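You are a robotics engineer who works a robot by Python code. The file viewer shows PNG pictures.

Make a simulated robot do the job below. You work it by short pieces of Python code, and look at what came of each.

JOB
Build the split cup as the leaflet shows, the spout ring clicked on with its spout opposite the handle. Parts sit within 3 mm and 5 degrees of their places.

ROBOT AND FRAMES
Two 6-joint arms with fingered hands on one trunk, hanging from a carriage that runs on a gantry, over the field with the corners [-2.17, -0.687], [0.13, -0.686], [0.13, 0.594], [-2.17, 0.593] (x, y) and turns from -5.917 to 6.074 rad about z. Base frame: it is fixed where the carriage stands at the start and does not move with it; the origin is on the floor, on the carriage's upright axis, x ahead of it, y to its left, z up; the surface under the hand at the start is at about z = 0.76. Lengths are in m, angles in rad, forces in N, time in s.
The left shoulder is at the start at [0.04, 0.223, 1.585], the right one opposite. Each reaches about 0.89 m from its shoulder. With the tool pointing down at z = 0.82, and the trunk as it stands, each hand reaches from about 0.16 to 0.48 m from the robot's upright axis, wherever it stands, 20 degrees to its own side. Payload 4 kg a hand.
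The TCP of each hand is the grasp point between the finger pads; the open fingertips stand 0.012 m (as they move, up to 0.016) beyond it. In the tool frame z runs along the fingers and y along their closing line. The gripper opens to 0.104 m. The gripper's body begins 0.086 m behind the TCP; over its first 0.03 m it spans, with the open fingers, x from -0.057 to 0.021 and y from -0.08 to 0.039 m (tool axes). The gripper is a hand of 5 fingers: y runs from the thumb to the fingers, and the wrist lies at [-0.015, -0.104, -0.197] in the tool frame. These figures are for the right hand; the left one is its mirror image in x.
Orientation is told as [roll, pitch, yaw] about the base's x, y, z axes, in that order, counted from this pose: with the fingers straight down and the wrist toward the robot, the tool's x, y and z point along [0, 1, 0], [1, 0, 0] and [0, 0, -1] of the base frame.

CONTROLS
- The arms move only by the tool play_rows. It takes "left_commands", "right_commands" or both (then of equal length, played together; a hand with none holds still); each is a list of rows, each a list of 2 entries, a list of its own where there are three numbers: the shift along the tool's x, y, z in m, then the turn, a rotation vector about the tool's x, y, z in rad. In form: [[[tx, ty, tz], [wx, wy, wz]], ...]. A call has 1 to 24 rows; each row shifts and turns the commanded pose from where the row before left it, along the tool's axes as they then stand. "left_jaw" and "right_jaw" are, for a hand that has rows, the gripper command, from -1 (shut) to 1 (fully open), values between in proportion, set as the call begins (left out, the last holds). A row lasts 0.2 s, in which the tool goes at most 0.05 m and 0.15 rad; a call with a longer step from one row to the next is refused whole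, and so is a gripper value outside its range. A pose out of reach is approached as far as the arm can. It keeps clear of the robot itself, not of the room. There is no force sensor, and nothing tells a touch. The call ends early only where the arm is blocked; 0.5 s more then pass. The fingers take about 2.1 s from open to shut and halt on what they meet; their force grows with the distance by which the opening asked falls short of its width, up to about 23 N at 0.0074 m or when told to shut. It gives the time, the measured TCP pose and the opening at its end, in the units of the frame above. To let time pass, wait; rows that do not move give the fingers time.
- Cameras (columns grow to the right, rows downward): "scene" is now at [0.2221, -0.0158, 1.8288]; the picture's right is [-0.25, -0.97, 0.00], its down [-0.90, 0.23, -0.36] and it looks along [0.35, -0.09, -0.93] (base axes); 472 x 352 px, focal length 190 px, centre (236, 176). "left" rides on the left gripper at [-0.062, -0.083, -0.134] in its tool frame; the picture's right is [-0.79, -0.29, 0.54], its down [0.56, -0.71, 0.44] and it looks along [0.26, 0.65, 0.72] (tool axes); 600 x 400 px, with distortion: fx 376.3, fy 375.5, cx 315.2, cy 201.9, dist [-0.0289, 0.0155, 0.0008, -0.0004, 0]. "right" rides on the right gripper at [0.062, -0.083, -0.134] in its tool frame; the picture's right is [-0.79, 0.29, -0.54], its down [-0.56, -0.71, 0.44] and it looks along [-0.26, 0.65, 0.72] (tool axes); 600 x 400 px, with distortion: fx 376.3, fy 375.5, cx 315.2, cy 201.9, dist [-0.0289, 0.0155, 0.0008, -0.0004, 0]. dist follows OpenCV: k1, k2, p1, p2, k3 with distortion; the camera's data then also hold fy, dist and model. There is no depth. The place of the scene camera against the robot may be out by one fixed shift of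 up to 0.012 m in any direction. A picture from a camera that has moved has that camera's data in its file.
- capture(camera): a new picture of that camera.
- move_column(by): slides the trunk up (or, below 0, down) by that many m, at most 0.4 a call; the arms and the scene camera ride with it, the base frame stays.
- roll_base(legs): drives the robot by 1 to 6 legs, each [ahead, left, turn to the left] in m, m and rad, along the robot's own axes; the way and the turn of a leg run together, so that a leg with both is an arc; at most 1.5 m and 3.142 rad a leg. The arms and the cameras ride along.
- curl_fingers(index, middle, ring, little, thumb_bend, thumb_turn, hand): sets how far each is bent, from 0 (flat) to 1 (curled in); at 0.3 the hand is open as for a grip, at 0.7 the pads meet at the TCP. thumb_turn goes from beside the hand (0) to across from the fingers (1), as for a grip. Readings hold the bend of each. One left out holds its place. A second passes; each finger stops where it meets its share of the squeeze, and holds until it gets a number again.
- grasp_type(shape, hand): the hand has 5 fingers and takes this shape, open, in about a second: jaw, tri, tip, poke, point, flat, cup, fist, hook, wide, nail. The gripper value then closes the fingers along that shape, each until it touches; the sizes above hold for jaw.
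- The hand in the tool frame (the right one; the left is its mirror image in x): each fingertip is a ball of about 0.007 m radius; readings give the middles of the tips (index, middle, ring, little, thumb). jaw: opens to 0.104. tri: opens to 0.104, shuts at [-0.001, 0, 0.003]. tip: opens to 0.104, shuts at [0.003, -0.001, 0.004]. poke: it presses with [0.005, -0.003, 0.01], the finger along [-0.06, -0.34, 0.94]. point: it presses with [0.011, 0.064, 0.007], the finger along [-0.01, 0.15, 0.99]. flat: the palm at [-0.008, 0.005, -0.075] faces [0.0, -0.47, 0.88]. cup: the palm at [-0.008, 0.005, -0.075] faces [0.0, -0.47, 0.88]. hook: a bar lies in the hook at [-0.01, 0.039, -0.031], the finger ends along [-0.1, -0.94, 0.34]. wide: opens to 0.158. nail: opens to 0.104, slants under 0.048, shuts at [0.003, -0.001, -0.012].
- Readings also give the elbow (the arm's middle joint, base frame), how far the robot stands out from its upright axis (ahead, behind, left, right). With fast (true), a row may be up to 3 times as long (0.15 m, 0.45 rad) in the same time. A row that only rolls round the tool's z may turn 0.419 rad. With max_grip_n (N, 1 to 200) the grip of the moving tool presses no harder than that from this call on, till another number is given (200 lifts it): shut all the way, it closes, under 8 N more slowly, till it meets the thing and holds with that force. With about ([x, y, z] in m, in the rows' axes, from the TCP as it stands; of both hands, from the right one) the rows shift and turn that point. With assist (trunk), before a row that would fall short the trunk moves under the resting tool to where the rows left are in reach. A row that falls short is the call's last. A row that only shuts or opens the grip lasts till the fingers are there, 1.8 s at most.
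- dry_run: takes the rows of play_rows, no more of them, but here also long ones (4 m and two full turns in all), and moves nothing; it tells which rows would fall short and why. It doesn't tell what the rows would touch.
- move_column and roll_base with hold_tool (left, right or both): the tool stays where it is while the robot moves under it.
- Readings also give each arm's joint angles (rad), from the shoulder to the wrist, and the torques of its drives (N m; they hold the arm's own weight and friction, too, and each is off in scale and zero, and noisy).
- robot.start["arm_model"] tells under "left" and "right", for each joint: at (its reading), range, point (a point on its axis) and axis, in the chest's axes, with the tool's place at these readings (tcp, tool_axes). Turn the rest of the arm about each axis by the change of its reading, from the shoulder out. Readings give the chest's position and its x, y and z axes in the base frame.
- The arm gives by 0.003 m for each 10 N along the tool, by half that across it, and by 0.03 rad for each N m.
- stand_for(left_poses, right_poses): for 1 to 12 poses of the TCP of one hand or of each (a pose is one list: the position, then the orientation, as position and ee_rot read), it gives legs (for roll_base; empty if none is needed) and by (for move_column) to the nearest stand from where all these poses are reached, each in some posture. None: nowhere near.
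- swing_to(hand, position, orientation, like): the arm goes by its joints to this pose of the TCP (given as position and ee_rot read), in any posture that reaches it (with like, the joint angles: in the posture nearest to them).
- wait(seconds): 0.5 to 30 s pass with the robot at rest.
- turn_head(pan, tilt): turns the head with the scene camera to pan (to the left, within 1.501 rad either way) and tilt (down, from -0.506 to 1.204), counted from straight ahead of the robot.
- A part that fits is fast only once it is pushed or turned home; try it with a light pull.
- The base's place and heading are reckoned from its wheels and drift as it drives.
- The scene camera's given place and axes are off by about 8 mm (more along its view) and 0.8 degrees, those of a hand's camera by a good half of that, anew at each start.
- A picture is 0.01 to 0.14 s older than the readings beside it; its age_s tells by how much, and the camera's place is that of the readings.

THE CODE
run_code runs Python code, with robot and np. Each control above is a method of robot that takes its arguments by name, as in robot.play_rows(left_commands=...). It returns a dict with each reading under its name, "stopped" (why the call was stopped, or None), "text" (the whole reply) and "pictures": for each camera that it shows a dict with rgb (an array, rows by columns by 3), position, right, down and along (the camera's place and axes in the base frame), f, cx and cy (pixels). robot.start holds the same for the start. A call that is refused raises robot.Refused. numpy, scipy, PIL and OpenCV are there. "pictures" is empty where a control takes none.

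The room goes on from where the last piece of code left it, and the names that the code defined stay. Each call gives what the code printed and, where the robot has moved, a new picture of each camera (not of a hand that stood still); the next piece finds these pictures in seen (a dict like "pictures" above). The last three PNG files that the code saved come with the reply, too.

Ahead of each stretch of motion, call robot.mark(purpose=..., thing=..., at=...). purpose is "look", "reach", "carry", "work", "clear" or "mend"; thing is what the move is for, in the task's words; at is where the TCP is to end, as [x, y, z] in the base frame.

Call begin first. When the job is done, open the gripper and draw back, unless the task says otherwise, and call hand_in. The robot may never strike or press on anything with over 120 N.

Request:
begin()

```text
The code runs in /workdir/runs/start0.
time_s: 0.0
left_position: [0.5187, 0.3447, 1.0666]
left_ee_rot: [0.0, 0.0, 0.001]
left_width: 0.1038
left_shape: jaw
left_bend: [0.3, 0.3, 0.3, 0.3, 0.3, 0.98]
left_fingertips: [[-0.0108, 0.0581, 0.0029], [0.0098, 0.0593, 0.0046], [0.0306, 0.0588, 0.0], [0.0555, 0.0547, -0.0181], [-0.0002, -0.0587, 0.0024]]
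left_joint angles: [0.099, 0.204, 0.0, 1.604, 0.201, -1.058, 0.009]
left_joint torques: [9.99, 3.75, -0.48, 8.97, -0.97, 0.78, -0.12]
left_elbow: [0.1046, 0.2912, 1.2524]
right_position: [0.6049, -0.1472, 0.9977]
right_ee_rot: [0.0, 0.0, 0.001]
right_width: 0.1034
right_shape: jaw
right_bend: [0.3, 0.3, 0.3, 0.3, 0.3, 0.98]
right_fingertips: [[0.0111, 0.058, 0.0034], [-0.0103, 0.0595, 0.0037], [-0.0317, 0.0585, 0.0001], [-0.055, 0.0551, -0.0176], [0.0005, -0.0593, 0.0015]]
right_joint angles: [0.405, -0.22, 0.0, 0.916, -0.337, -0.7, 0.208]
right_joint torques: [16.64, -3.4, 1.47, 11.49, -1.35, 0.52, -0.22]
right_elbow: [0.1997, -0.1506, 1.287]
trunk travel left (down, up): [-0.758, 0.042]
robot x, y, heading: [-0.0006, 0.0012, 0.004]
stands out: [0.681, 0.094, 0.407, 0.289]
chest position: [-0.0008, -0.0012, 1.5853]
chest axes: [[1.0, 0.0, 0.0], [0.0, 1.0, 0.0], [0.0, 0.0, 1.0]]
head pan, tilt: [-0.251, 1.201]
at 0 s; pictures: scene, right, left
```

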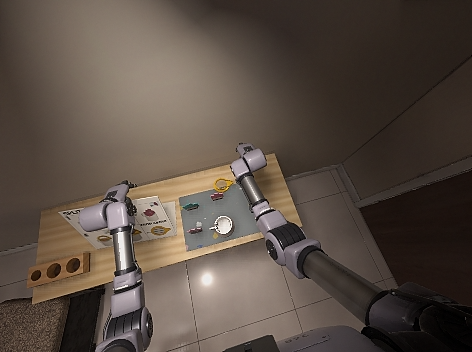

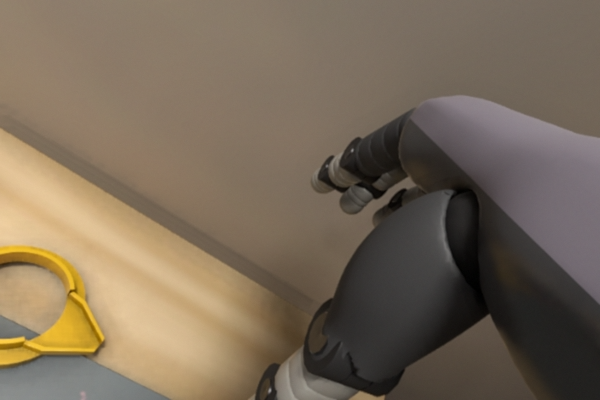

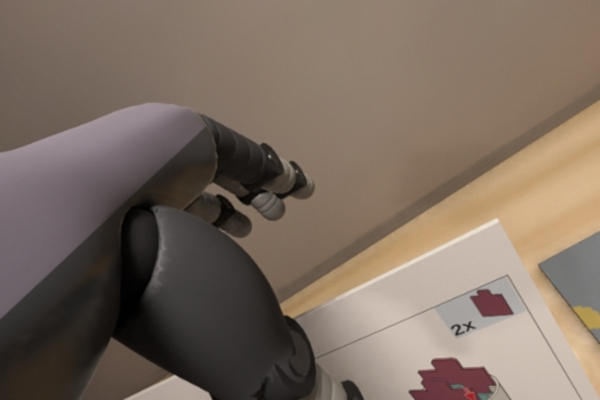

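```python
import numpy as np, cv2
from PIL import Image
print(robot.start.keys())
for k,v in robot.start.items():
    if k not in ('pictures','text'): print(k, v)
p=robot.start['pictures']
for c in p:
    print(c,{k:v for k,v in p[c].items() if k!='rgb'})
im=p['scene']['rgb']
Image.fromarray(im[140:310,20:310]).resize((1450,850),Image.LANCZOS).save('a.png')
Image.fromarray(im[165:260,165:275]).resize((1320,1140),Image.BICUBIC).save('b.png')
print([m for m in dir(robot) if not m.startswith('_')])
```

```text
dict_keys(['stopped', 'text', 'time_s', 'left_position', 'left_ee_rot', 'left_width', 'left_shape', 'left_bend', 'left_fingertips', 'left_joint angles', 'left_joint torques', 'left_elbow', 'right_position', 'right_ee_rot', 'right_width', 'right_shape', 'right_bend', 'right_fingertips', 'right_joint angles', 'right_joint torques', 'right_elbow', 'trunk travel left (down, up)', 'robot x, y, heading', 'stands out', 'chest position', 'chest axes', 'head pan, tilt', 'pictures', 'arm_model'])
stopped None
time_s 0.0
left_position [0.5187, 0.3447, 1.0666]
left_ee_rot [0.0, 0.0, 0.001]
left_width 0.1038
left_shape jaw
left_bend [0.3, 0.3, 0.3, 0.3, 0.3, 0.98]
left_fingertips [[-0.0108, 0.0581, 0.0029], [0.0098, 0.0593, 0.0046], [0.0306, 0.0588, 0.0], [0.0555, 0.0547, -0.0181], [-0.0002, -0.0587, 0.0024]]
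left_joint angles [0.099, 0.204, 0.0, 1.604, 0.201, -1.058, 0.009]
left_joint torques [9.99, 3.75, -0.48, 8.97, -0.97, 0.78, -0.12]
left_elbow [0.1046, 0.2912, 1.2524]
right_position [0.6049, -0.1472, 0.9977]
right_ee_rot [0.0, 0.0, 0.001]
right_width 0.1034
right_shape jaw
right_bend [0.3, 0.3, 0.3, 0.3, 0.3, 0.98]
right_fingertips [[0.0111, 0.058, 0.0034], [-0.0103, 0.0595, 0.0037], [-0.0317, 0.0585, 0.0001], [-0.055, 0.0551, -0.0176], [0.0005, -0.0593, 0.0015]]
right_joint angles [0.405, -0.22, 0.0, 0.916, -0.337, -0.7, 0.208]
right_joint torques [16.64, -3.4, 1.47, 11.49, -1.35, 0.52, -0.22]
right_elbow [0.1997, -0.1506, 1.287]
trunk travel left (down, up) [-0.758, 0.042]
robot x, y, heading [-0.0006, 0.0012, 0.004]
stands out [0.681, 0.094, 0.407, 0.289]
chest position [-0.0008, -0.0012, 1.5853]
chest axes [[1.0, 0.0, 0.0], [0.0, 1.0, 0.0], [0.0, 0.0, 1.0]]
head pan, tilt [-0.251, 1.201]
arm_model {'left': {'at': [0.10018, 0.20508, 0.0, 1.60448, 0.20106, -1.05802, 0.00803], 'range': [[-1.15192, 2.96706], [-0.40143, 2.56563], [0.0, 0.0], [0.03491, 2.51327], [-2.86234, 2.86234], [-2.00713, 2.00713], [-3.00197, 3.00197]], 'point': [[0.04, 0.1523, 0.0], [0.04, 0.223, 0.0], [0.0501, 0.244, -0.1006], [0.1038, 0.2931, -0.3322], [0.2057, 0.2985, -0.3484], [0.4143, 0.3597, -0.3203], [0.4474, 0.3597, -0.3642]], 'axis': [[0.0, -1.0, 0.0], [0.995, 0.0, 0.0999], [0.0, 0.0, 0.0], [0.0203, -0.979, -0.2026], [-0.9911, 0.0068, -0.1326], [-0.0063, -1.0, -0.0047], [-0.6019, 0.0, 0.7986]], 'slides': [False, False, False, False, False, False, False], 'tcp': [0.5187, 0.3447, -0.5175], 'tool_axes': [[-0.0001, 1.0, -0.0001], [1.0, 0.0001, 0.0001], [0.0001, -0.0001, -1.0]]}, 'right': {'at': [0.40579, -0.22061, 0.0, 0.917, -0.33632, -0.69953, 0.20804], 'range': [[-1.15192, 2.96706], [-0.40143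, 2.56563], [0.0, 0.0], [0.03491, 2.51327], [-2.86234, 2.86234], [-2.00713, 2.00713], [-3.00197, 3.00197]], 'point': [[0.04, -0.1524, 0.0], [0.04, -0.223, 0.0], [0.0798, -0.2004, -0.0925], [0.2003, -0.1477, -0.2966], [0.2879, -0.1293, -0.3483], [0.5006, -0.1625, -0.3892], [0.5337, -0.1625, -0.4332]], 'axis': [[0.0, -1.0, 0.0], [-0.9188, 0.0, -0.3947], [0.0, 0.0, 0.0], [0.0864, -0.9758, -0.2011], [0.9636, 0.1331, -0.2319], [0.1651, -0.9784, 0.1243], [0.6018, 0.0001, -0.7987]], 'slides': [False, False, False, False, False, False, False], 'tcp': [0.6051, -0.1475, -0.5865], 'tool_axes': [[-0.0001, 1.0, 0.0], [1.0, 0.0001, 0.0], [0.0, 0.0, -1.0]]}}
scene {'position': array([ 0.2221, -0.0158,  1.8288]), 'right': array([-0.2479, -0.9688,  0.    ]), 'down': array([-0.9029,  0.2311, -0.3624]), 'along': array([ 0.351 , -0.0898, -0.932 ]), 'f': 189.7, 'cx': 236.0, 'cy': 176.0, 'age_s': 0.045}
right {'position': array([ 0.5214, -0.0861,  1.132 ]), 'right': array([ 0.2884, -0.7891,  0.5423]), 'down': array([-0.7057, -0.558 , -0.4367]), 'along': array([ 0.6472, -0.2568, -0.7177]), 'f': 376.3, 'cx': 315.2, 'cy': 201.9, 'fy': 375.5, 'dist': array([-0.0289,  0.0155,  0.0008, -0.0004,  0.    ]), 'model': 'radial', 'age_s': 0.045}
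left {'position': array([0.4337, 0.2842, 1.2018]), 'right': array([-0.2891, -0.7872, -0.5447]), 'down': array([-0.7054,  0.5599, -0.4347]), 'along': array([ 0.6472,  0.2585, -0.7172]), 'f': 376.3, 'cx': 315.2, 'cy': 201.9, 'fy': 375.5, 'dist': array([-0.0289,  0.0155,  0.0008, -0.0004,  0.    ]), 'model': 'radial', 'age_s': 0.031}
['Refused', 'start']
at 0 s; pictures: a.png, b.png
```

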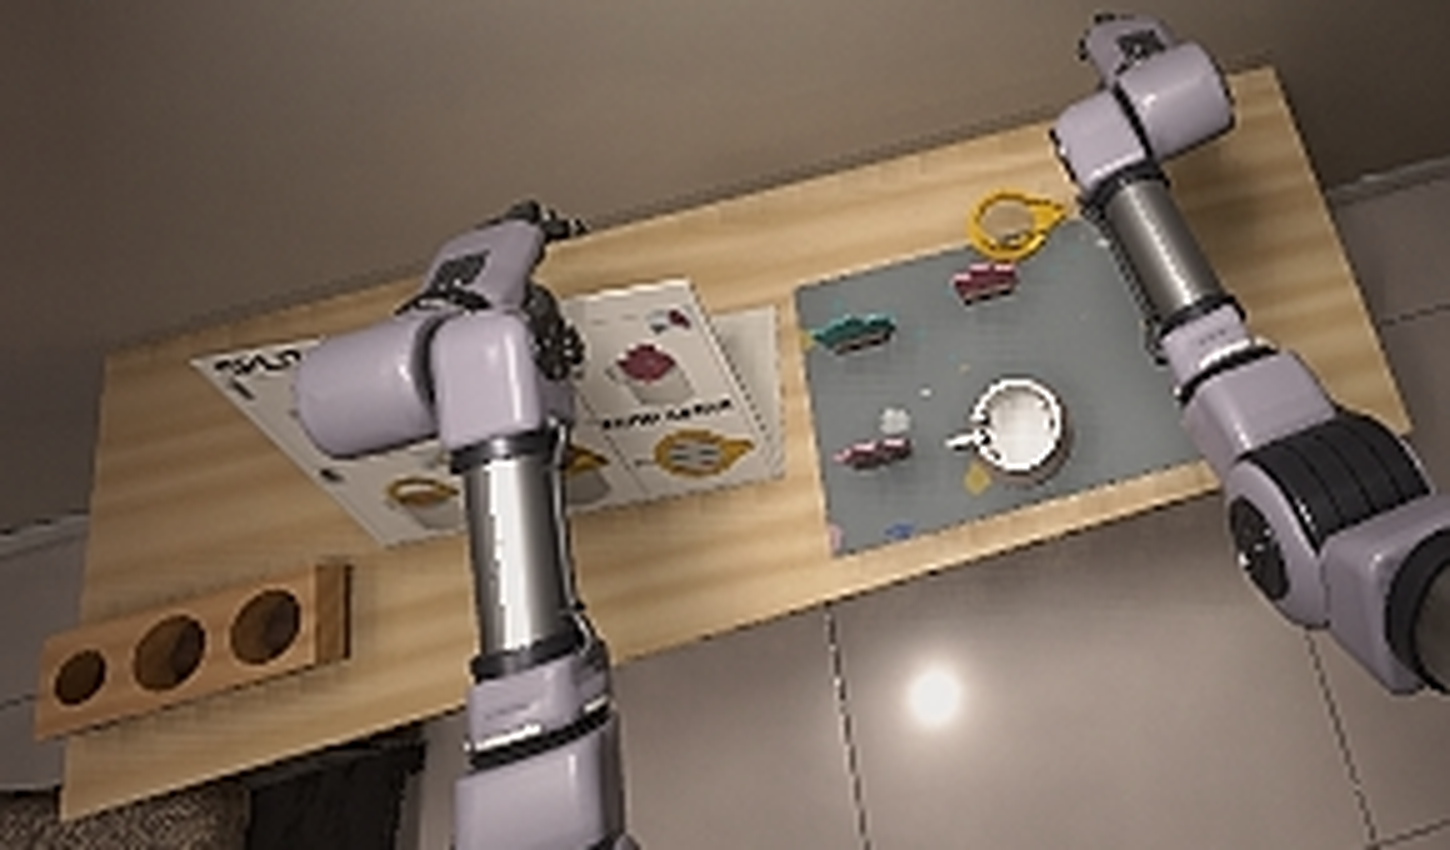

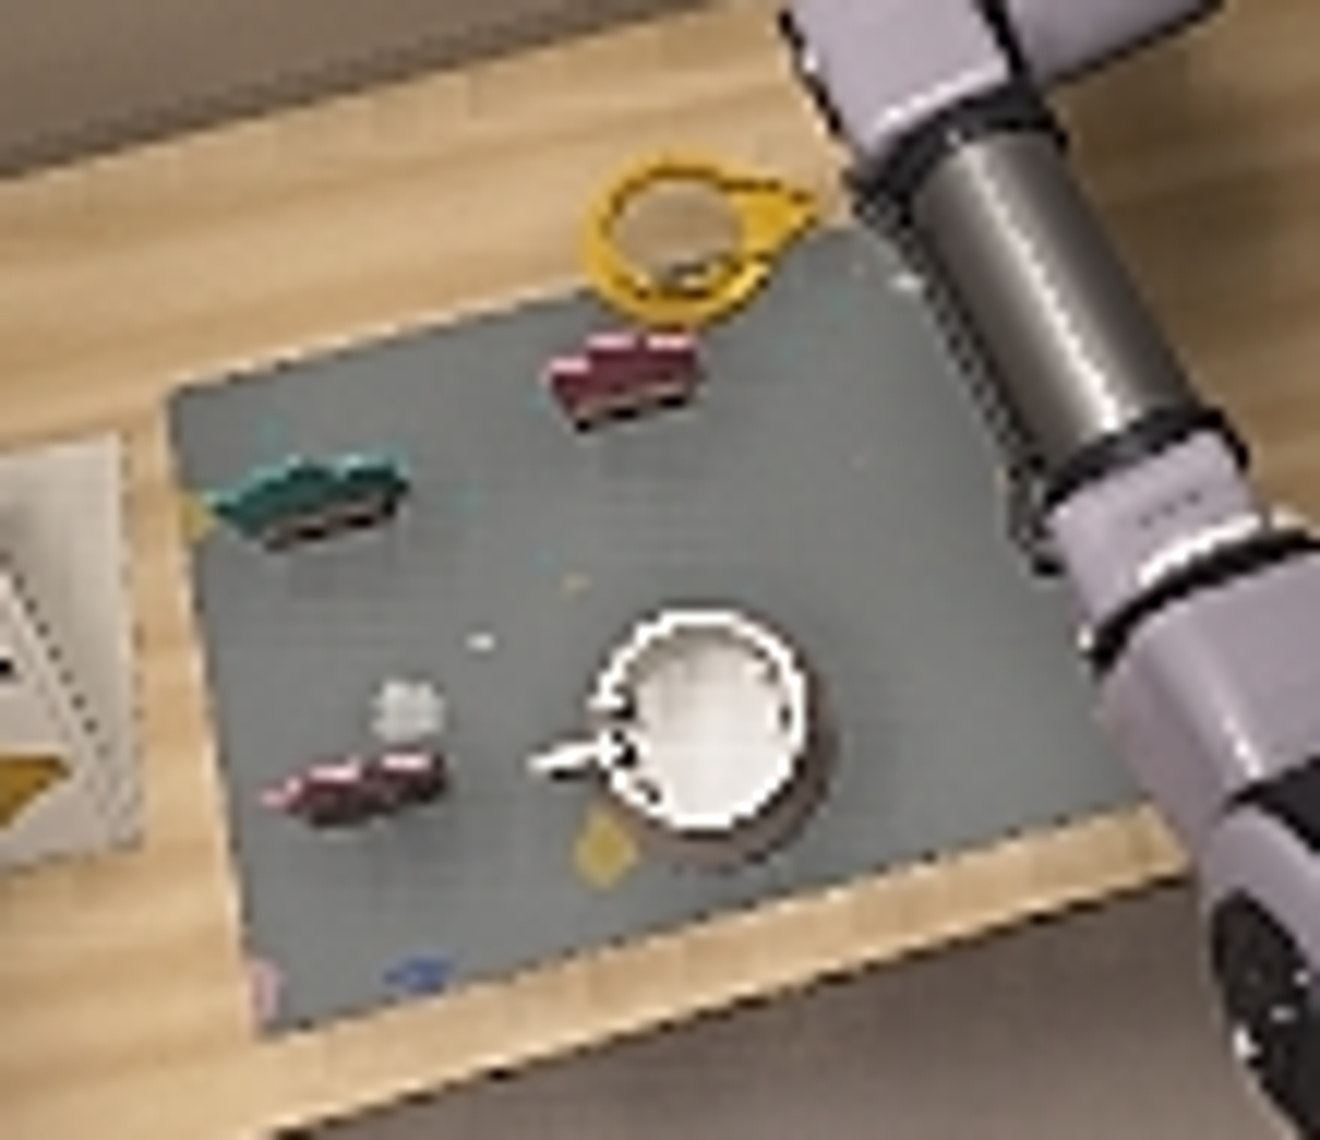

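```python
from scipy.spatial.transform import Rotation as Rot
np.set_printoptions(precision=4,suppress=True,linewidth=150)
R0=np.array([[0,1,0],[1,0,0],[0,0,-1.]]).T
def rpy2R(rpy): return Rot.from_euler('xyz',rpy).as_matrix()@R0
def R2rpy(R): return Rot.from_matrix(R@R0.T).as_euler('xyz')
def ray(pic,u,v):
    f=pic['f'];fy=pic.get('fy',f)
    if 'dist' in pic:
        K=np.array([[f,0,pic['cx']],[0,fy,pic['cy']],[0,0,1]])
        x,y=cv2.undistortPoints(np.array([[[u,v]]],float),K,np.array(pic['dist'],float))[0,0]
    else: x,y=(u-pic['cx'])/f,(v-pic['cy'])/fy
    d=x*np.array(pic['right'])+y*np.array(pic['down'])+np.array(pic['along'])
    return d/np.linalg.norm(d)
def onz(pic,u,v,z):
    d=ray(pic,u,v);o=np.array(pic['position']);return o+d*(z-o[2])/d[2]
def proj(pic,P):
    P=np.atleast_2d(np.array(P,float))-np.array(pic['position'])
    c=np.stack([P@np.array(pic['right']),P@np.array(pic['down']),P@np.array(pic['along'])],1)
    f=pic['f'];fy=pic.get('fy',f)
    K=np.array([[f,0,pic['cx']],[0,fy,pic['cy']],[0,0,1]])
    d=np.array(pic.get('dist',np.zeros(5)),float)
    return cv2.projectPoints(c,np.zeros(3),np.zeros(3),K,d)[0][:,0]
def tri(obs):
    A=np.zeros((3,3));b=np.zeros(3)
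    for pic,u,v in obs:
        d=ray(pic,u,v);M=np.eye(3)-np.outer(d,d);A+=M;b+=M@np.array(pic['position'])
    X=np.linalg.solve(A,b)
    return X,[ (proj(pic,X)[0]-[u,v]).round(1) for pic,u,v in obs]
def crop(pic,x0,y0,x1,y1,s,name,grid=0):
    im=pic['rgb'] if isinstance(pic,dict) else pic
    c=cv2.resize(im[y0:y1,x0:x1],None,fx=s,fy=s,interpolation=cv2.INTER_CUBIC)
    c=np.ascontiguousarray(c)
    if grid:
        for x in range((x0//grid+1)*grid,x1,grid):
            X=int((x-x0+0.5)*s);cv2.line(c,(X,0),(X,8),(0,255,255),1);cv2.putText(c,str(x),(X-12,20),0,0.4,(0,255,255),1)
            for y in range((y0//grid+1)*grid,y1,grid):
                Y=int((y-y0+0.5)*s);cv2.circle(c,(X,Y),1,(0,255,255),-1)
        for y in range((y0//grid+1)*grid,y1,grid):
            Y=int((y-y0+0.5)*s);cv2.line(c,(0,Y),(8,Y),(0,255,255),1);cv2.putText(c,str(y),(10,Y+4),0,0.4,(0,255,255),1)
    Image.fromarray(c).save(name)
S0=p['scene']
def b2(x,y): return (165+x/12-.5,165+y/12-.5)
def a2(x,y): return (20+x/5-.5,140+y/5-.5)
for n,(uv,z) in dict(cup=(b2(705,720),.82),ring=(b2(675,235),.77),spout=(b2(820,210),.77),red1=(b2(635,410),.76),teal=(b2(325,530),.76),red2=(b2(370,815),.76),
   m1=(b2(170,395),.76),m2=(b2(262,1035),.76),t1=(a2(105,355),.76),t2=(a2(1272,68),.76),t3=(a2(62,820),.76),t4=(a2(1410,430),.76),
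   lf1=(a2(385,545),.76),lf2=(a2(785,475),.76),lf3=(a2(775,307),.76),lt1=(a2(192,358),.9),lt2=(a2(688,282),.9)).items():
    print(n,onz(S0,*uv,z))
print(tri([(S0,*a2(688,282)),(p['left'],497,219)]))
print(tri([(S0,*b2(170,395)),(p['left'],539,264)]))
print(tri([(S0,*b2(820,210)),(p['right'],103,345)]))
```

```text
cup [0.3568 0.0181 0.82  ]
ring [ 0.5936 -0.0181  0.77  ]
spout [ 0.5886 -0.0902  0.77  ]
red1 [0.5151 0.0201 0.76  ]
teal [0.4946 0.1743 0.76  ]
red2 [0.3615 0.176  0.76  ]
m1 [0.578  0.2359 0.76  ]
m2 [0.2819 0.2377 0.76  ]
t1 [0.6958 1.0024 0.76  ]
t2 [ 0.716  -0.3903  0.76  ]
t3 [0.232  0.9914 0.76  ]
t4 [ 0.2531 -0.3948  0.76  ]
lf1 [0.41  0.694 0.76 ]
lf2 [0.376  0.2764 0.76  ]
lf3 [0.5635 0.262  0.76  ]
lt1 [0.6095 0.7861 0.9   ]
lt2 [0.5662 0.3073 0.9   ]
(array([0.5219, 0.2662, 1.0174]), [array([0.1, 0.2]), array([-1.3, -1.2])])
(array([0.5767, 0.2361, 0.7587]), [array([0. , 0.3]), array([-1. , -1.4])])
(array([ 0.5842, -0.091 ,  0.7814]), [array([0.3, 0. ]), array([-1.5, -1.5])])
at 0 s; pictures: none, as the robot has not moved
```

```python
AM=robot.start['arm_model']
def fk(h,q,full=False):
    m=AM[h];T=np.eye(4);pts=[]
    for i in range(7):
        pt=np.array(m['point'][i]);pts.append(T[:3,:3]@pt+T[:3,3])
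        if i==2: continue
        a=np.array(m['axis'][i]);a=a/np.linalg.norm(a)
        Ri=Rot.from_rotvec(a*(q[i]-m['at'][i])).as_matrix()
        Ti=np.eye(4);Ti[:3,:3]=Ri;Ti[:3,3]=pt-Ri@pt;T=T@Ti
    P=T[:3,:3]@np.array(m['tcp'])+T[:3,3];R=T[:3,:3]@np.array(m['tool_axes']).T
    return (P,R,np.array(pts)) if full else (P,R)
from scipy.optimize import least_squares
IDX=[0,1,3,4,5,6]
def ik(h,P,R,q0,chest=(0,0,1.5853),head=0.):
    Rc=Rot.from_euler('z',head).as_matrix()
    Pc=Rc.T@(np.array(P)-np.array(chest));Rr=Rc.T@R
    rg=np.array(AM[h]['range'])[IDX]
    def f(x):
        q=np.zeros(7);q[IDX]=x;p_,R_=fk(h,q)
        return np.r_[p_-Pc,0.3*Rot.from_matrix(R_@Rr.T).as_rotvec()]
    x0=np.clip(np.array(q0)[IDX],rg[:,0]+1e-4,rg[:,1]-1e-4)
    s=least_squares(f,x0,bounds=(rg[:,0],rg[:,1]))
    q=np.zeros(7);q[IDX]=s.x
    return q,np.linalg.norm(s.fun)
CAM={'left':dict(p=np.array([-0.062,-0.083,-0.134])),'right':dict(p=np.array([0.062,-0.083,-0.134]))}
for h in CAM:
    R=rpy2R(robot.start[h+'_ee_rot']);P=np.array(robot.start[h+'_position']);c=p[h]
    CAM[h]=dict(p=R.T@(c['position']-P),right=R.T@c['right'],down=R.T@c['down'],along=R.T@c['along'])
    print(h,CAM[h])
def vcam(h,P,R):
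    c=dict(p[h]);c.pop('rgb');c['position']=np.array(P)+R@CAM[h]['p']
    for k in('right','down','along'): c[k]=R@CAM[h][k]
    return c
LF=np.array([onz(S0,*a2(192,358),1.017),[0.522,0.266,1.017],[0.38,0.276,0.765],[0.41,0.694,0.765]])
print(LF)
G=np.array([LF[0]*(1-a)*(1-b)+LF[1]*a*(1-b)+LF[2]*a*b+LF[3]*(1-a)*b for a in np.linspace(0.03,.97,8) for b in np.linspace(0.03,.97,6)])
mask=np.zeros((400,600),np.uint8)
cv2.fillPoly(mask,[np.array([[0,150],[150,100],[210,112],[300,160],[317,190],[285,222],[255,225],[285,310],[315,345],[365,385],[365,400],[0,400]])],1)
res=[]
for x in np.arange(0.15,0.42,0.05):
  for y in np.arange(0.3,0.66,0.05):
    for z in (1.0,1.07,1.15,1.22):
      for yaw in (-.3,0,.3,.6):
        for pit in (0,-.25,-.5):
          R=rpy2R([0,pit,yaw]);c=vcam('left',[x,y,z],R);uv=proj(c,G)
          ok=(uv[:,0]>0)&(uv[:,0]<599)&(uv[:,1]>0)&(uv[:,1]<399)
          vis=sum(1 for (u,v),o in zip(uv,ok) if o and not mask[int(v),int(u)])
          if vis>=46: res.append((round(cv2.contourArea(proj(c,LF).astype(np.float32))),vis,round(x,2),round(y,2),z,yaw,pit))
res.sort(reverse=True)
for r in res[:40]:
    print(r,ik('left',r[2:5],rpy2R([0,r[6],r[5]]),robot.start['left_joint angles']))
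```

```text
left {'p': array([-0.0604, -0.0851, -0.1352]), 'right': array([-0.7869, -0.2899,  0.5447]), 'down': array([ 0.5606, -0.7048,  0.4347]), 'along': array([0.2579, 0.6475, 0.7172])}
right {'p': array([ 0.0612, -0.0834, -0.1343]), 'right': array([-0.7894,  0.2876, -0.5423]), 'down': array([-0.5573, -0.7063,  0.4367]), 'along': array([-0.2574,  0.6469,  0.7177])}
[[0.5607 0.6851 1.017 ]
 [0.522  0.266  1.017 ]
 [0.38   0.276  0.765 ]
 [0.41   0.694  0.765 ]]
(69955, 46, np.float64(0.2), np.float64(0.4), 1.15, 0.6, 0) (array([-1.1519,  0.8483,  0.    ,  2.3972, -0.3825, -1.0412,  1.6031]), np.float64(0.0008186740971316456))
(67305, 46, np.float64(0.15), np.float64(0.35), 1.07, 0.6, -0.25) (array([-1.0856,  0.178 ,  0.    ,  1.9997, -1.2208, -0.5403,  1.7658]), np.float64(7.806020798593768e-10))
(60769, 46, np.float64(0.2), np.float64(0.3), 1.07, 0.6, -0.5) (array([-0.9526,  0.0038,  0.    ,  1.8536, -1.8393, -0.5645,  2.1645]), np.float64(1.83130252844614e-12))
(59658, 46, np.float64(0.3), np.float64(0.6), 1.22, -0.3, 0) (array([-0.783 ,  1.7132,  0.    ,  1.2846,  2.8623, -0.6427, -1.3766]), np.float64(0.08428598805510508))
(58781, 46, np.float64(0.15), np.float64(0.3), 1.0, 0.6, -0.5) (array([-0.9283,  0.0519,  0.    ,  1.5812, -2.1119, -0.6698,  2.5556]), np.float64(7.364593566356595e-10))
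(58422, 46, np.float64(0.3), np.float64(0.55), 1.22, -0.3, 0) (array([-0.8249,  1.7648,  0.    ,  1.4871,  2.8623, -0.436 , -1.3133]), np.float64(0.09938215284193333))
(58312, 46, np.float64(0.25), np.float64(0.4), 1.22, 0.3, -0.25) (array([-1.1519,  0.9642,  0.    ,  2.4336, -0.6616, -0.9717,  1.6271]), np.float64(0.031116302477433397))
(58127, 46, np.float64(0.15), np.float64(0.6), 1.15, -0.3, -0.5) (array([-1.1519,  1.065 ,  0.    ,  1.1985,  0.4789,  1.1384,  0.4547]), np.float64(0.03973066479535718))
(56576, 46, np.float64(0.2), np.float64(0.3), 1.15, 0.6, -0.5) (array([-1.0748, -0.0728,  0.    ,  2.1371, -1.6469, -0.5014,  1.8628]), np.float64(4.192796925121785e-09))
(56418, 48, np.float64(0.25), np.float64(0.4), 1.22, 0.6, 0) (array([-1.0421,  1.1136,  0.    ,  2.5133, -0.2077, -1.269 ,  1.7093]), np.float64(0.023743939123854568))
(56264, 47, np.float64(0.2), np.float64(0.5), 1.22, 0, -0.25) (array([-1.1519,  1.1009,  0.    ,  2.0216, -0.9889, -0.6584,  1.9846]), np.float64(0.14091229202197197))
(56070, 47, np.float64(0.15), np.float64(0.35), 1.15, 0.6, -0.25) (array([-1.1519,  0.0933,  0.    ,  2.3096, -0.9284, -0.6443,  1.327 ]), np.float64(0.013658024155304873))
(55307, 48, np.float64(0.15), np.float64(0.3), 1.07, 0.6, -0.5) (array([-1.0722,  0.038 ,  0.    ,  1.8504, -1.9745, -0.6164,  2.3658]), np.float64(2.624540851212725e-10))
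(54997, 48, np.float64(0.2), np.float64(0.4), 1.22, 0.6, 0) (array([-1.1519,  0.8967,  0.    ,  2.5133, -0.3946, -1.1916,  1.611 ]), np.float64(0.038358223567006786))
(54573, 46, np.float64(0.25), np.float64(0.65), 1.22, -0.3, 0) (array([-0.752 ,  1.6073,  0.    ,  1.009 ,  2.8623, -0.9262, -1.5139]), np.float64(0.08623266547350293))
(53566, 46, np.float64(0.25), np.float64(0.6), 1.22, -0.3, 0) (array([-0.7907,  1.6369,  0.    ,  1.1836,  2.8623, -0.7847, -1.4581]), np.float64(0.11071144488475607))
(53434, 47, np.float64(0.15), np.float64(0.4), 1.22, 0.6, 0) (array([-1.1519,  0.56  ,  0.    ,  2.5133, -0.4918, -1.1137,  1.339 ]), np.float64(0.05638534789714392))
(52943, 46, np.float64(0.2), np.float64(0.45), 1.22, 0.3, 0) (array([-1.1519,  0.9801,  0.    ,  2.496 , -0.381 , -1.1395,  1.4334]), np.float64(0.08587274066405637))
(52845, 48, np.float64(0.15), np.float64(0.35), 1.15, 0.3, -0.5) (array([-1.1519,  0.4338,  0.    ,  2.0048, -1.7496, -0.5883,  2.2882]), np.float64(0.046577513676830655))
(52815, 47, np.float64(0.2), np.float64(0.65), 1.22, -0.3, -0.25) (array([-1.1519,  1.3369,  0.    ,  0.9582,  0.398 ,  1.1648,  0.8266]), np.float64(0.08148940342153742))
(52510, 48, np.float64(0.2), np.float64(0.6), 1.22, -0.3, -0.25) (array([-1.1519,  1.3105,  0.    ,  1.1046,  0.4075,  1.0838,  0.7565]), np.float64(0.10816059104248069))
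(52258, 46, np.float64(0.2), np.float64(0.45), 1.22, 0, -0.25) (array([-1.1519,  0.9188,  0.    ,  2.2979, -0.7319, -0.744 ,  1.487 ]), np.float64(0.11410377214374763))
(52174, 46, np.float64(0.2), np.float64(0.55), 1.22, -0.3, -0.25) (array([-1.1519,  1.3698,  0.    ,  1.5675, -1.9024, -0.5888,  3.002 ]), np.float64(0.16478216049366348))
(51615, 46, np.float64(0.15), np.float64(0.3), 1.15, 0.6, -0.5) (array([-1.1519, -0.0309,  0.    ,  2.0985, -1.7906, -0.5554,  2.0727]), np.float64(0.020861480587342104))
(49760, 46, np.float64(0.15), np.float64(0.35), 1.22, 0.3, -0.5) (array([-1.1519, -0.1294,  0.    ,  2.5133, -0.7147, -0.4079,  0.699 ]), np.float64(0.07474042572419796))
(49441, 46, np.float64(0.15), np.float64(0.45), 1.22, 0.3, 0) (array([-1.1519,  0.7435,  0.    ,  2.5133, -0.4159, -1.115 ,  1.2147]), np.float64(0.10171003420010656))
(49090, 46, np.float64(0.15), np.float64(0.5), 1.22, 0, -0.25) (array([-1.1519,  0.9141,  0.    ,  2.1199, -0.8738, -0.6799,  1.6646]), np.float64(0.16493438310785452))
(48897, 46, np.float64(0.2), np.float64(0.3), 1.15, 0.6, -0.25) (array([-0.9848, -0.3392,  0.    ,  2.3561, -0.736 , -0.5521,  0.7063]), np.float64(2.013302812886483e-11))
(47150, 46, np.float64(0.3), np.float64(0.3), 1.22, 0.6, -0.25) (array([-0.5338, -0.4014,  0.    ,  2.4953, -0.594 , -1.0385,  0.2872]), np.float64(0.005166426671187469))
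(46869, 47, np.float64(0.15), np.float64(0.4), 1.22, 0.3, -0.25) (array([-1.1519,  0.3775,  0.    ,  2.5133, -0.6584, -0.8312,  1.0598]), np.float64(0.07767177841642854))
(46393, 46, np.float64(0.2), np.float64(0.35), 1.22, 0.6, 0) (array([-1.1519,  0.7273,  0.    ,  2.5133, -0.4346, -1.0603,  1.4854]), np.float64(0.047191919313123))
(46177, 47, np.float64(0.15), np.float64(0.3), 1.15, 0.6, -0.25) (array([-1.1519, -0.288 ,  0.    ,  2.3345, -0.9016, -0.4374,  0.976 ]), np.float64(0.006492298358341622))
(45924, 46, np.float64(0.15), np.float64(0.65), 1.22, -0.3, -0.25) (array([-1.1519,  1.2486,  0.    ,  0.8635,  0.3401,  1.2882,  0.8087]), np.float64(0.08738569169290292))
(45693, 47, np.float64(0.15), np.float64(0.6), 1.22, -0.3, -0.25) (array([-1.1519,  1.2606,  0.    ,  1.4358, -2.015 , -0.6669,  3.002 ]), np.float64(0.19631129553503449))
(45430, 46, np.float64(0.15), np.float64(0.55), 1.22, -0.3, -0.25) (array([-1.1519,  1.2531,  0.    ,  1.5396, -2.0246, -0.6178,  3.002 ]), np.float64(0.1855070792389527))
(45366, 48, np.float64(0.15), np.float64(0.35), 1.22, 0.6, 0) (array([-1.1519,  0.2821,  0.    ,  2.5133, -0.5352, -0.9429,  1.1226]), np.float64(0.05302841775575629))
(44893, 46, np.float64(0.25), np.float64(0.3), 1.22, 0.6, -0.25) (array([-0.7439, -0.4014,  0.    ,  2.5133, -0.5872, -0.8518,  0.3695]), np.float64(0.019886477915003573))
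(43303, 46, np.float64(0.15), np.float64(0.3), 1.22, 0.3, -0.5) (array([-1.1519, -0.3757,  0.    ,  2.5133, -0.327 , -0.2338,  0.1537]), np.float64(0.05485555591942425))
(42655, 46, np.float64(0.2), np.float64(0.3), 1.22, 0.6, -0.25) (array([-1.0076, -0.4014,  0.    ,  2.5133, -0.6233, -0.5908,  0.5202]), np.float64(0.02885878669613749))
(40475, 48, np.float64(0.15), np.float64(0.3), 1.22, 0.6, -0.25) (array([-1.1519, -0.4014,  0.    ,  2.5133, -0.6743, -0.4875,  0.626 ]), np.float64(0.03185412097123936))
at 0 s; pictures: none, as the robot has not moved
```

```python
from scipy.spatial.transform import Slerp
ST=dict(robot.start)
CMD={h:(np.array(ST[h+'_position']),rpy2R(ST[h+'_ee_rot'])) for h in('left','right')}
def meas(h): return np.array(ST[h+'_position']),rpy2R(ST[h+'_ee_rot'])
def upd(r,show=None):
    for k,v in r.items():
        if k not in('pictures','text'): ST[k]=v
    if r.get('stopped'): print('STOPPED',r['stopped'])
    for h in (show or ''.split()):
        print(h,'t',ST['time_s'],'pos',ST[h+'_position'],'rot',ST[h+'_ee_rot'],'w',ST[h+'_width'],'q',ST[h+'_joint angles'],'tau',ST[h+'_joint torques'],'chest',ST['chest position'])
    return r
def poses_line(P0,Ra,P1,Rb,step=0.04,astep=0.12,n=None,ease=False):
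    P0=np.array(P0,float);P1=np.array(P1,float)
    rv=Rot.from_matrix(Rb@Ra.T).as_rotvec()
    if n is None: n=max(1,int(np.ceil(max(np.linalg.norm(P1-P0)/step,np.linalg.norm(rv)/astep)-1e-9)))
    ts=np.arange(1,n+1)/n
    if ease: ts=0.5*ts+0.5*(3*ts**2-2*ts**3)
    return [(P0+(P1-P0)*t,Rot.from_rotvec(rv*t).as_matrix()@Ra) for t in ts]
def torows(start,poses):
    P,R=start;rows=[]
    for P1,R1 in poses:
        rows.append([(R.T@(P1-P)).tolist(),Rot.from_matrix(R.T@R1).as_rotvec().tolist()]);P,R=P1,R1
    return rows
def path(h,wps,start=None):
    # wps: (P,R[,step[,astep]])
    P,R=start or CMD[h];out=[]
    for w in wps:
        R1=R if w[1] is None else w[1]
        out+=poses_line(P,R,w[0],R1,*w[2:]);P,R=np.array(w[0],float),R1
    return out
def play(h,poses,jaw=None,dry=False,**kw):
    r=None
    if dry:
        r=robot.dry_run(**{h+'_commands':torows(CMD[h],poses)[:24]});print(r['text']);return r
    for i in range(0,len(poses),24):
        ch=poses[i:i+24];a={h+'_commands':torows(CMD[h],ch)}
        if jaw is not None and i==0: a[h+'_jaw']=jaw
        r=robot.play_rows(**a,**kw);upd(r,[h]);CMD[h]=ch[-1]
        if r.get('stopped'): print(r['text']);CMD[h]=meas(h);break
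    print('cmd-meas mm',((CMD[h][0]-meas(h)[0])*1000).round(1),'rot',Rot.from_matrix(CMD[h][1]@meas(h)[1].T).as_rotvec().round(4))
    return r
for P,rpy in [([.25,.42,1.12],[0,0,.5]),([.25,.42,1.12],[0,-.15,.5]),([.28,.45,1.15],[0,0,.45]),([.22,.42,1.12],[0,-.1,.55]),([.25,.5,1.12],[0,-.1,.3]),([.25,.55,1.12],[0,-.1,0.1])]:
    R=rpy2R(rpy);c=vcam('left',P,R);uv=proj(c,G)
    ok=(uv[:,0]>0)&(uv[:,0]<599)&(uv[:,1]>0)&(uv[:,1]<399)
    vis=sum(1 for (u,v),o in zip(uv,ok) if o and not mask[int(v),int(u)])
    print(P,rpy,vis,proj(c,LF).round().tolist(),ik('left',P,R,ST['left_joint angles']))
ps=path('left',[([.23,.42,1.12],rpy2R([0,-.1,.55]))])
play('left',ps,dry=True)
```

```text
[0.25, 0.42, 1.12] [0, 0, 0.5] 42 [[226.0, 89.0], [605.0, -46.0], [620.0, 248.0], [308.0, 253.0]] (array([-0.9332,  0.7995,  0.    ,  2.2498, -0.2057, -0.9375,  1.3466]), np.float64(1.0943687729620782e-12))
[0.25, 0.42, 1.12] [0, -0.15, 0.5] 40 [[256.0, 122.0], [622.0, -12.0], [663.0, 291.0], [329.0, 287.0]] (array([-0.9495,  0.6667,  0.    ,  2.1902, -0.4737, -0.8172,  1.4124]), np.float64(5.4263407240672735e-09))
[0.28, 0.45, 1.15] [0, 0, 0.45] 40 [[243.0, 122.0], [639.0, -6.0], [652.0, 274.0], [326.0, 282.0]] (array([-1.0416,  1.2301,  0.    ,  2.2193, -0.1976, -0.9096,  1.7472]), np.float64(0.014688101089091668))
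[0.22, 0.42, 1.12] [0, -0.1, 0.55] 40 [[262.0, 86.0], [634.0, -48.0], [651.0, 255.0], [331.0, 251.0]] (array([-1.0512,  0.7245,  0.    ,  2.2253, -0.4907, -0.8588,  1.5368]), np.float64(2.6507127205454674e-13))
[0.25, 0.5, 1.12] [0, -0.1, 0.3] 37 [[249.0, 129.0], [638.0, -65.0], [701.0, 233.0], [345.0, 298.0]] (array([-1.1519,  1.2322,  0.    ,  1.9038, -0.7053, -0.5839,  2.1299]), np.float64(0.03095165030522295))
[0.25, 0.55, 1.12] [0, -0.1, 0.1] 37 [[241.0, 149.0], [595.0, -78.0], [693.0, 187.0], [358.0, 316.0]] (array([-1.1519,  1.4322,  0.    ,  1.5507, -1.4819, -0.3537,  3.002 ]), np.float64(0.05048503467078717))
every row is in reach
left fingertips at the last pose, as now bent (base frame): [[0.285, 0.441, 1.123], [0.275, 0.46, 1.122], [0.264, 0.477, 1.126], [0.247, 0.495, 1.144], [0.18, 0.39, 1.113]]
at 0 s; pictures: scene
```

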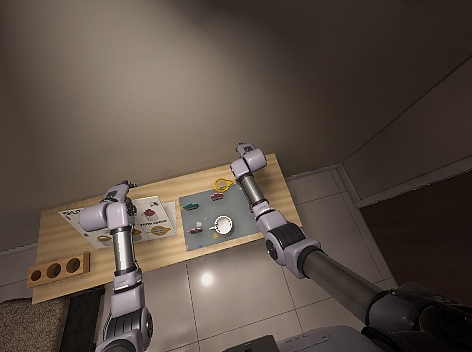

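```python
P=[.215,.385,1.135];R=rpy2R([0,-.1,.55])
print(proj(vcam('left',P,R),LF).round(),ik('left',P,R,ST['left_joint angles']))
robot.mark(purpose='look',thing='leaflet',at=P)
r=play('left',path('left',[([.48,.35,1.09],rpy2R([0,-.01,.06]),.047),(P,R,.04)]))
L1=robot.capture(camera='left')['pictures']['left'];S1=robot.capture(camera='scene')['pictures']['scene']
crop(L1,200,0,600,300,3.5,'a.png')
crop(S1,50,185,190,260,10,'b.png')
```

```text
[[254.  98.]
 [580. -13.]
 [610. 258.]
 [320. 253.]] (array([-0.9933,  0.4728,  0.    ,  2.3322, -0.465 , -0.9096,  1.2284]), np.float64(1.333276538972122e-13))
left t 2.2 pos [0.2144, 0.3875, 1.1338] rot [0.0, -0.102, 0.55] w 0.1034 q [-1.005, 0.49, 0.0, 2.332, -0.471, -0.908, 1.255] tau [-5.31, 3.15, -0.73, 8.15, -1.27, 0.3, -0.16] chest [-0.0007, -0.0014, 1.5852]
cmd-meas mm [ 0.6 -2.5  1.2] rot [-0.001   0.0017 -0.    ]
at 2 s; pictures: scene, left, a.png, b.png
```

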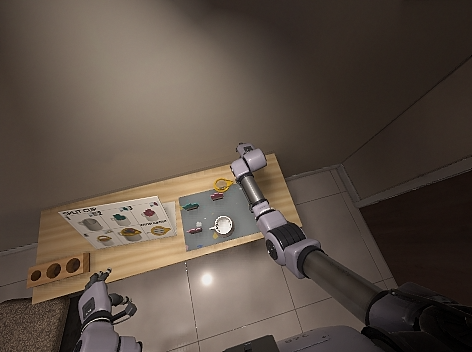

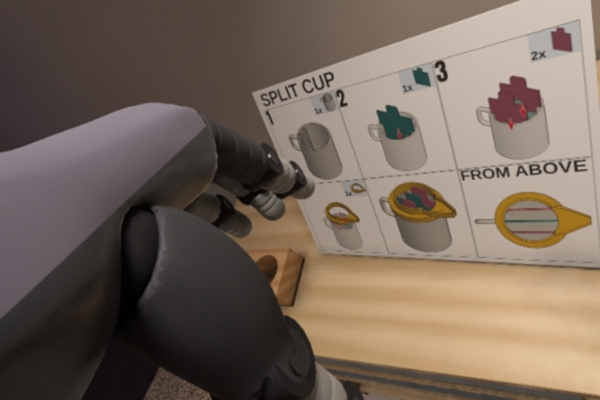

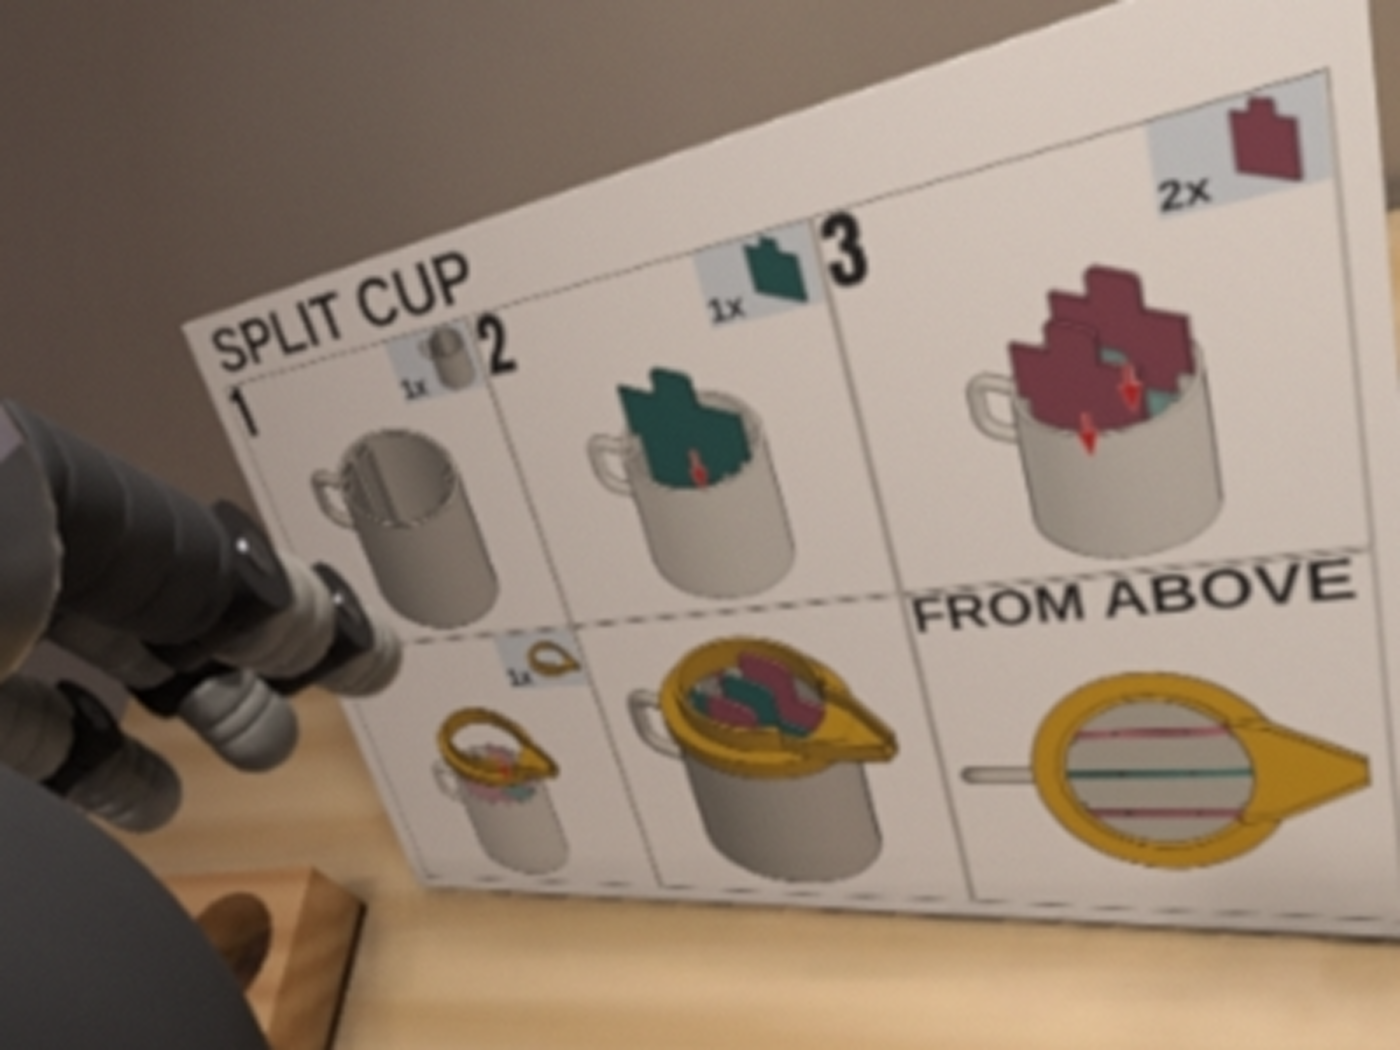

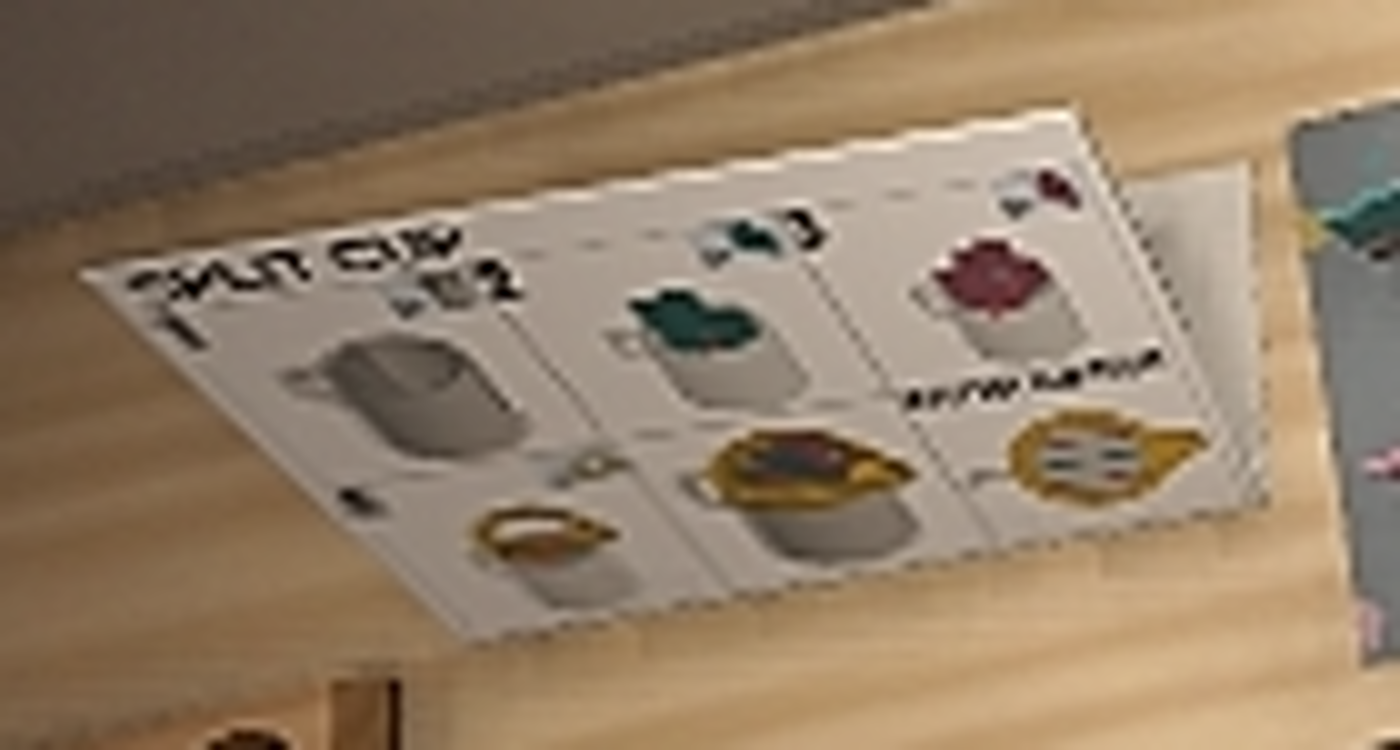

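```python
def cap(c,n=1):
    ps=[robot.capture(camera=c)['pictures'][c] for _ in range(n)]
    o=dict(ps[-1]);o['rgb']=np.mean([q['rgb'].astype(float) for q in ps],0).round().astype(np.uint8);return o
L1=cap('left',6)
def a3(x,y): return (200+x/3.5-.5,y/3.5-.5)
src=np.float32([a3(228,383),a3(1328,68),a3(1367,548),a3(378,643)])
H=cv2.getPerspectiveTransform(src,np.float32([[30,60],[1530,60],[1530,560],[30,560]]))
w=cv2.warpPerspective(L1['rgb'],H,(1580,1120),flags=cv2.INTER_CUBIC)
w=cv2.addWeighted(w,1.8,cv2.GaussianBlur(w,(0,0),5),-0.8,0)
Image.fromarray(w).save('a.png')
crop(p['right'],0,220,150,400,6,'b.png')
```

```text
at 2 s; pictures: a.png, b.png
```

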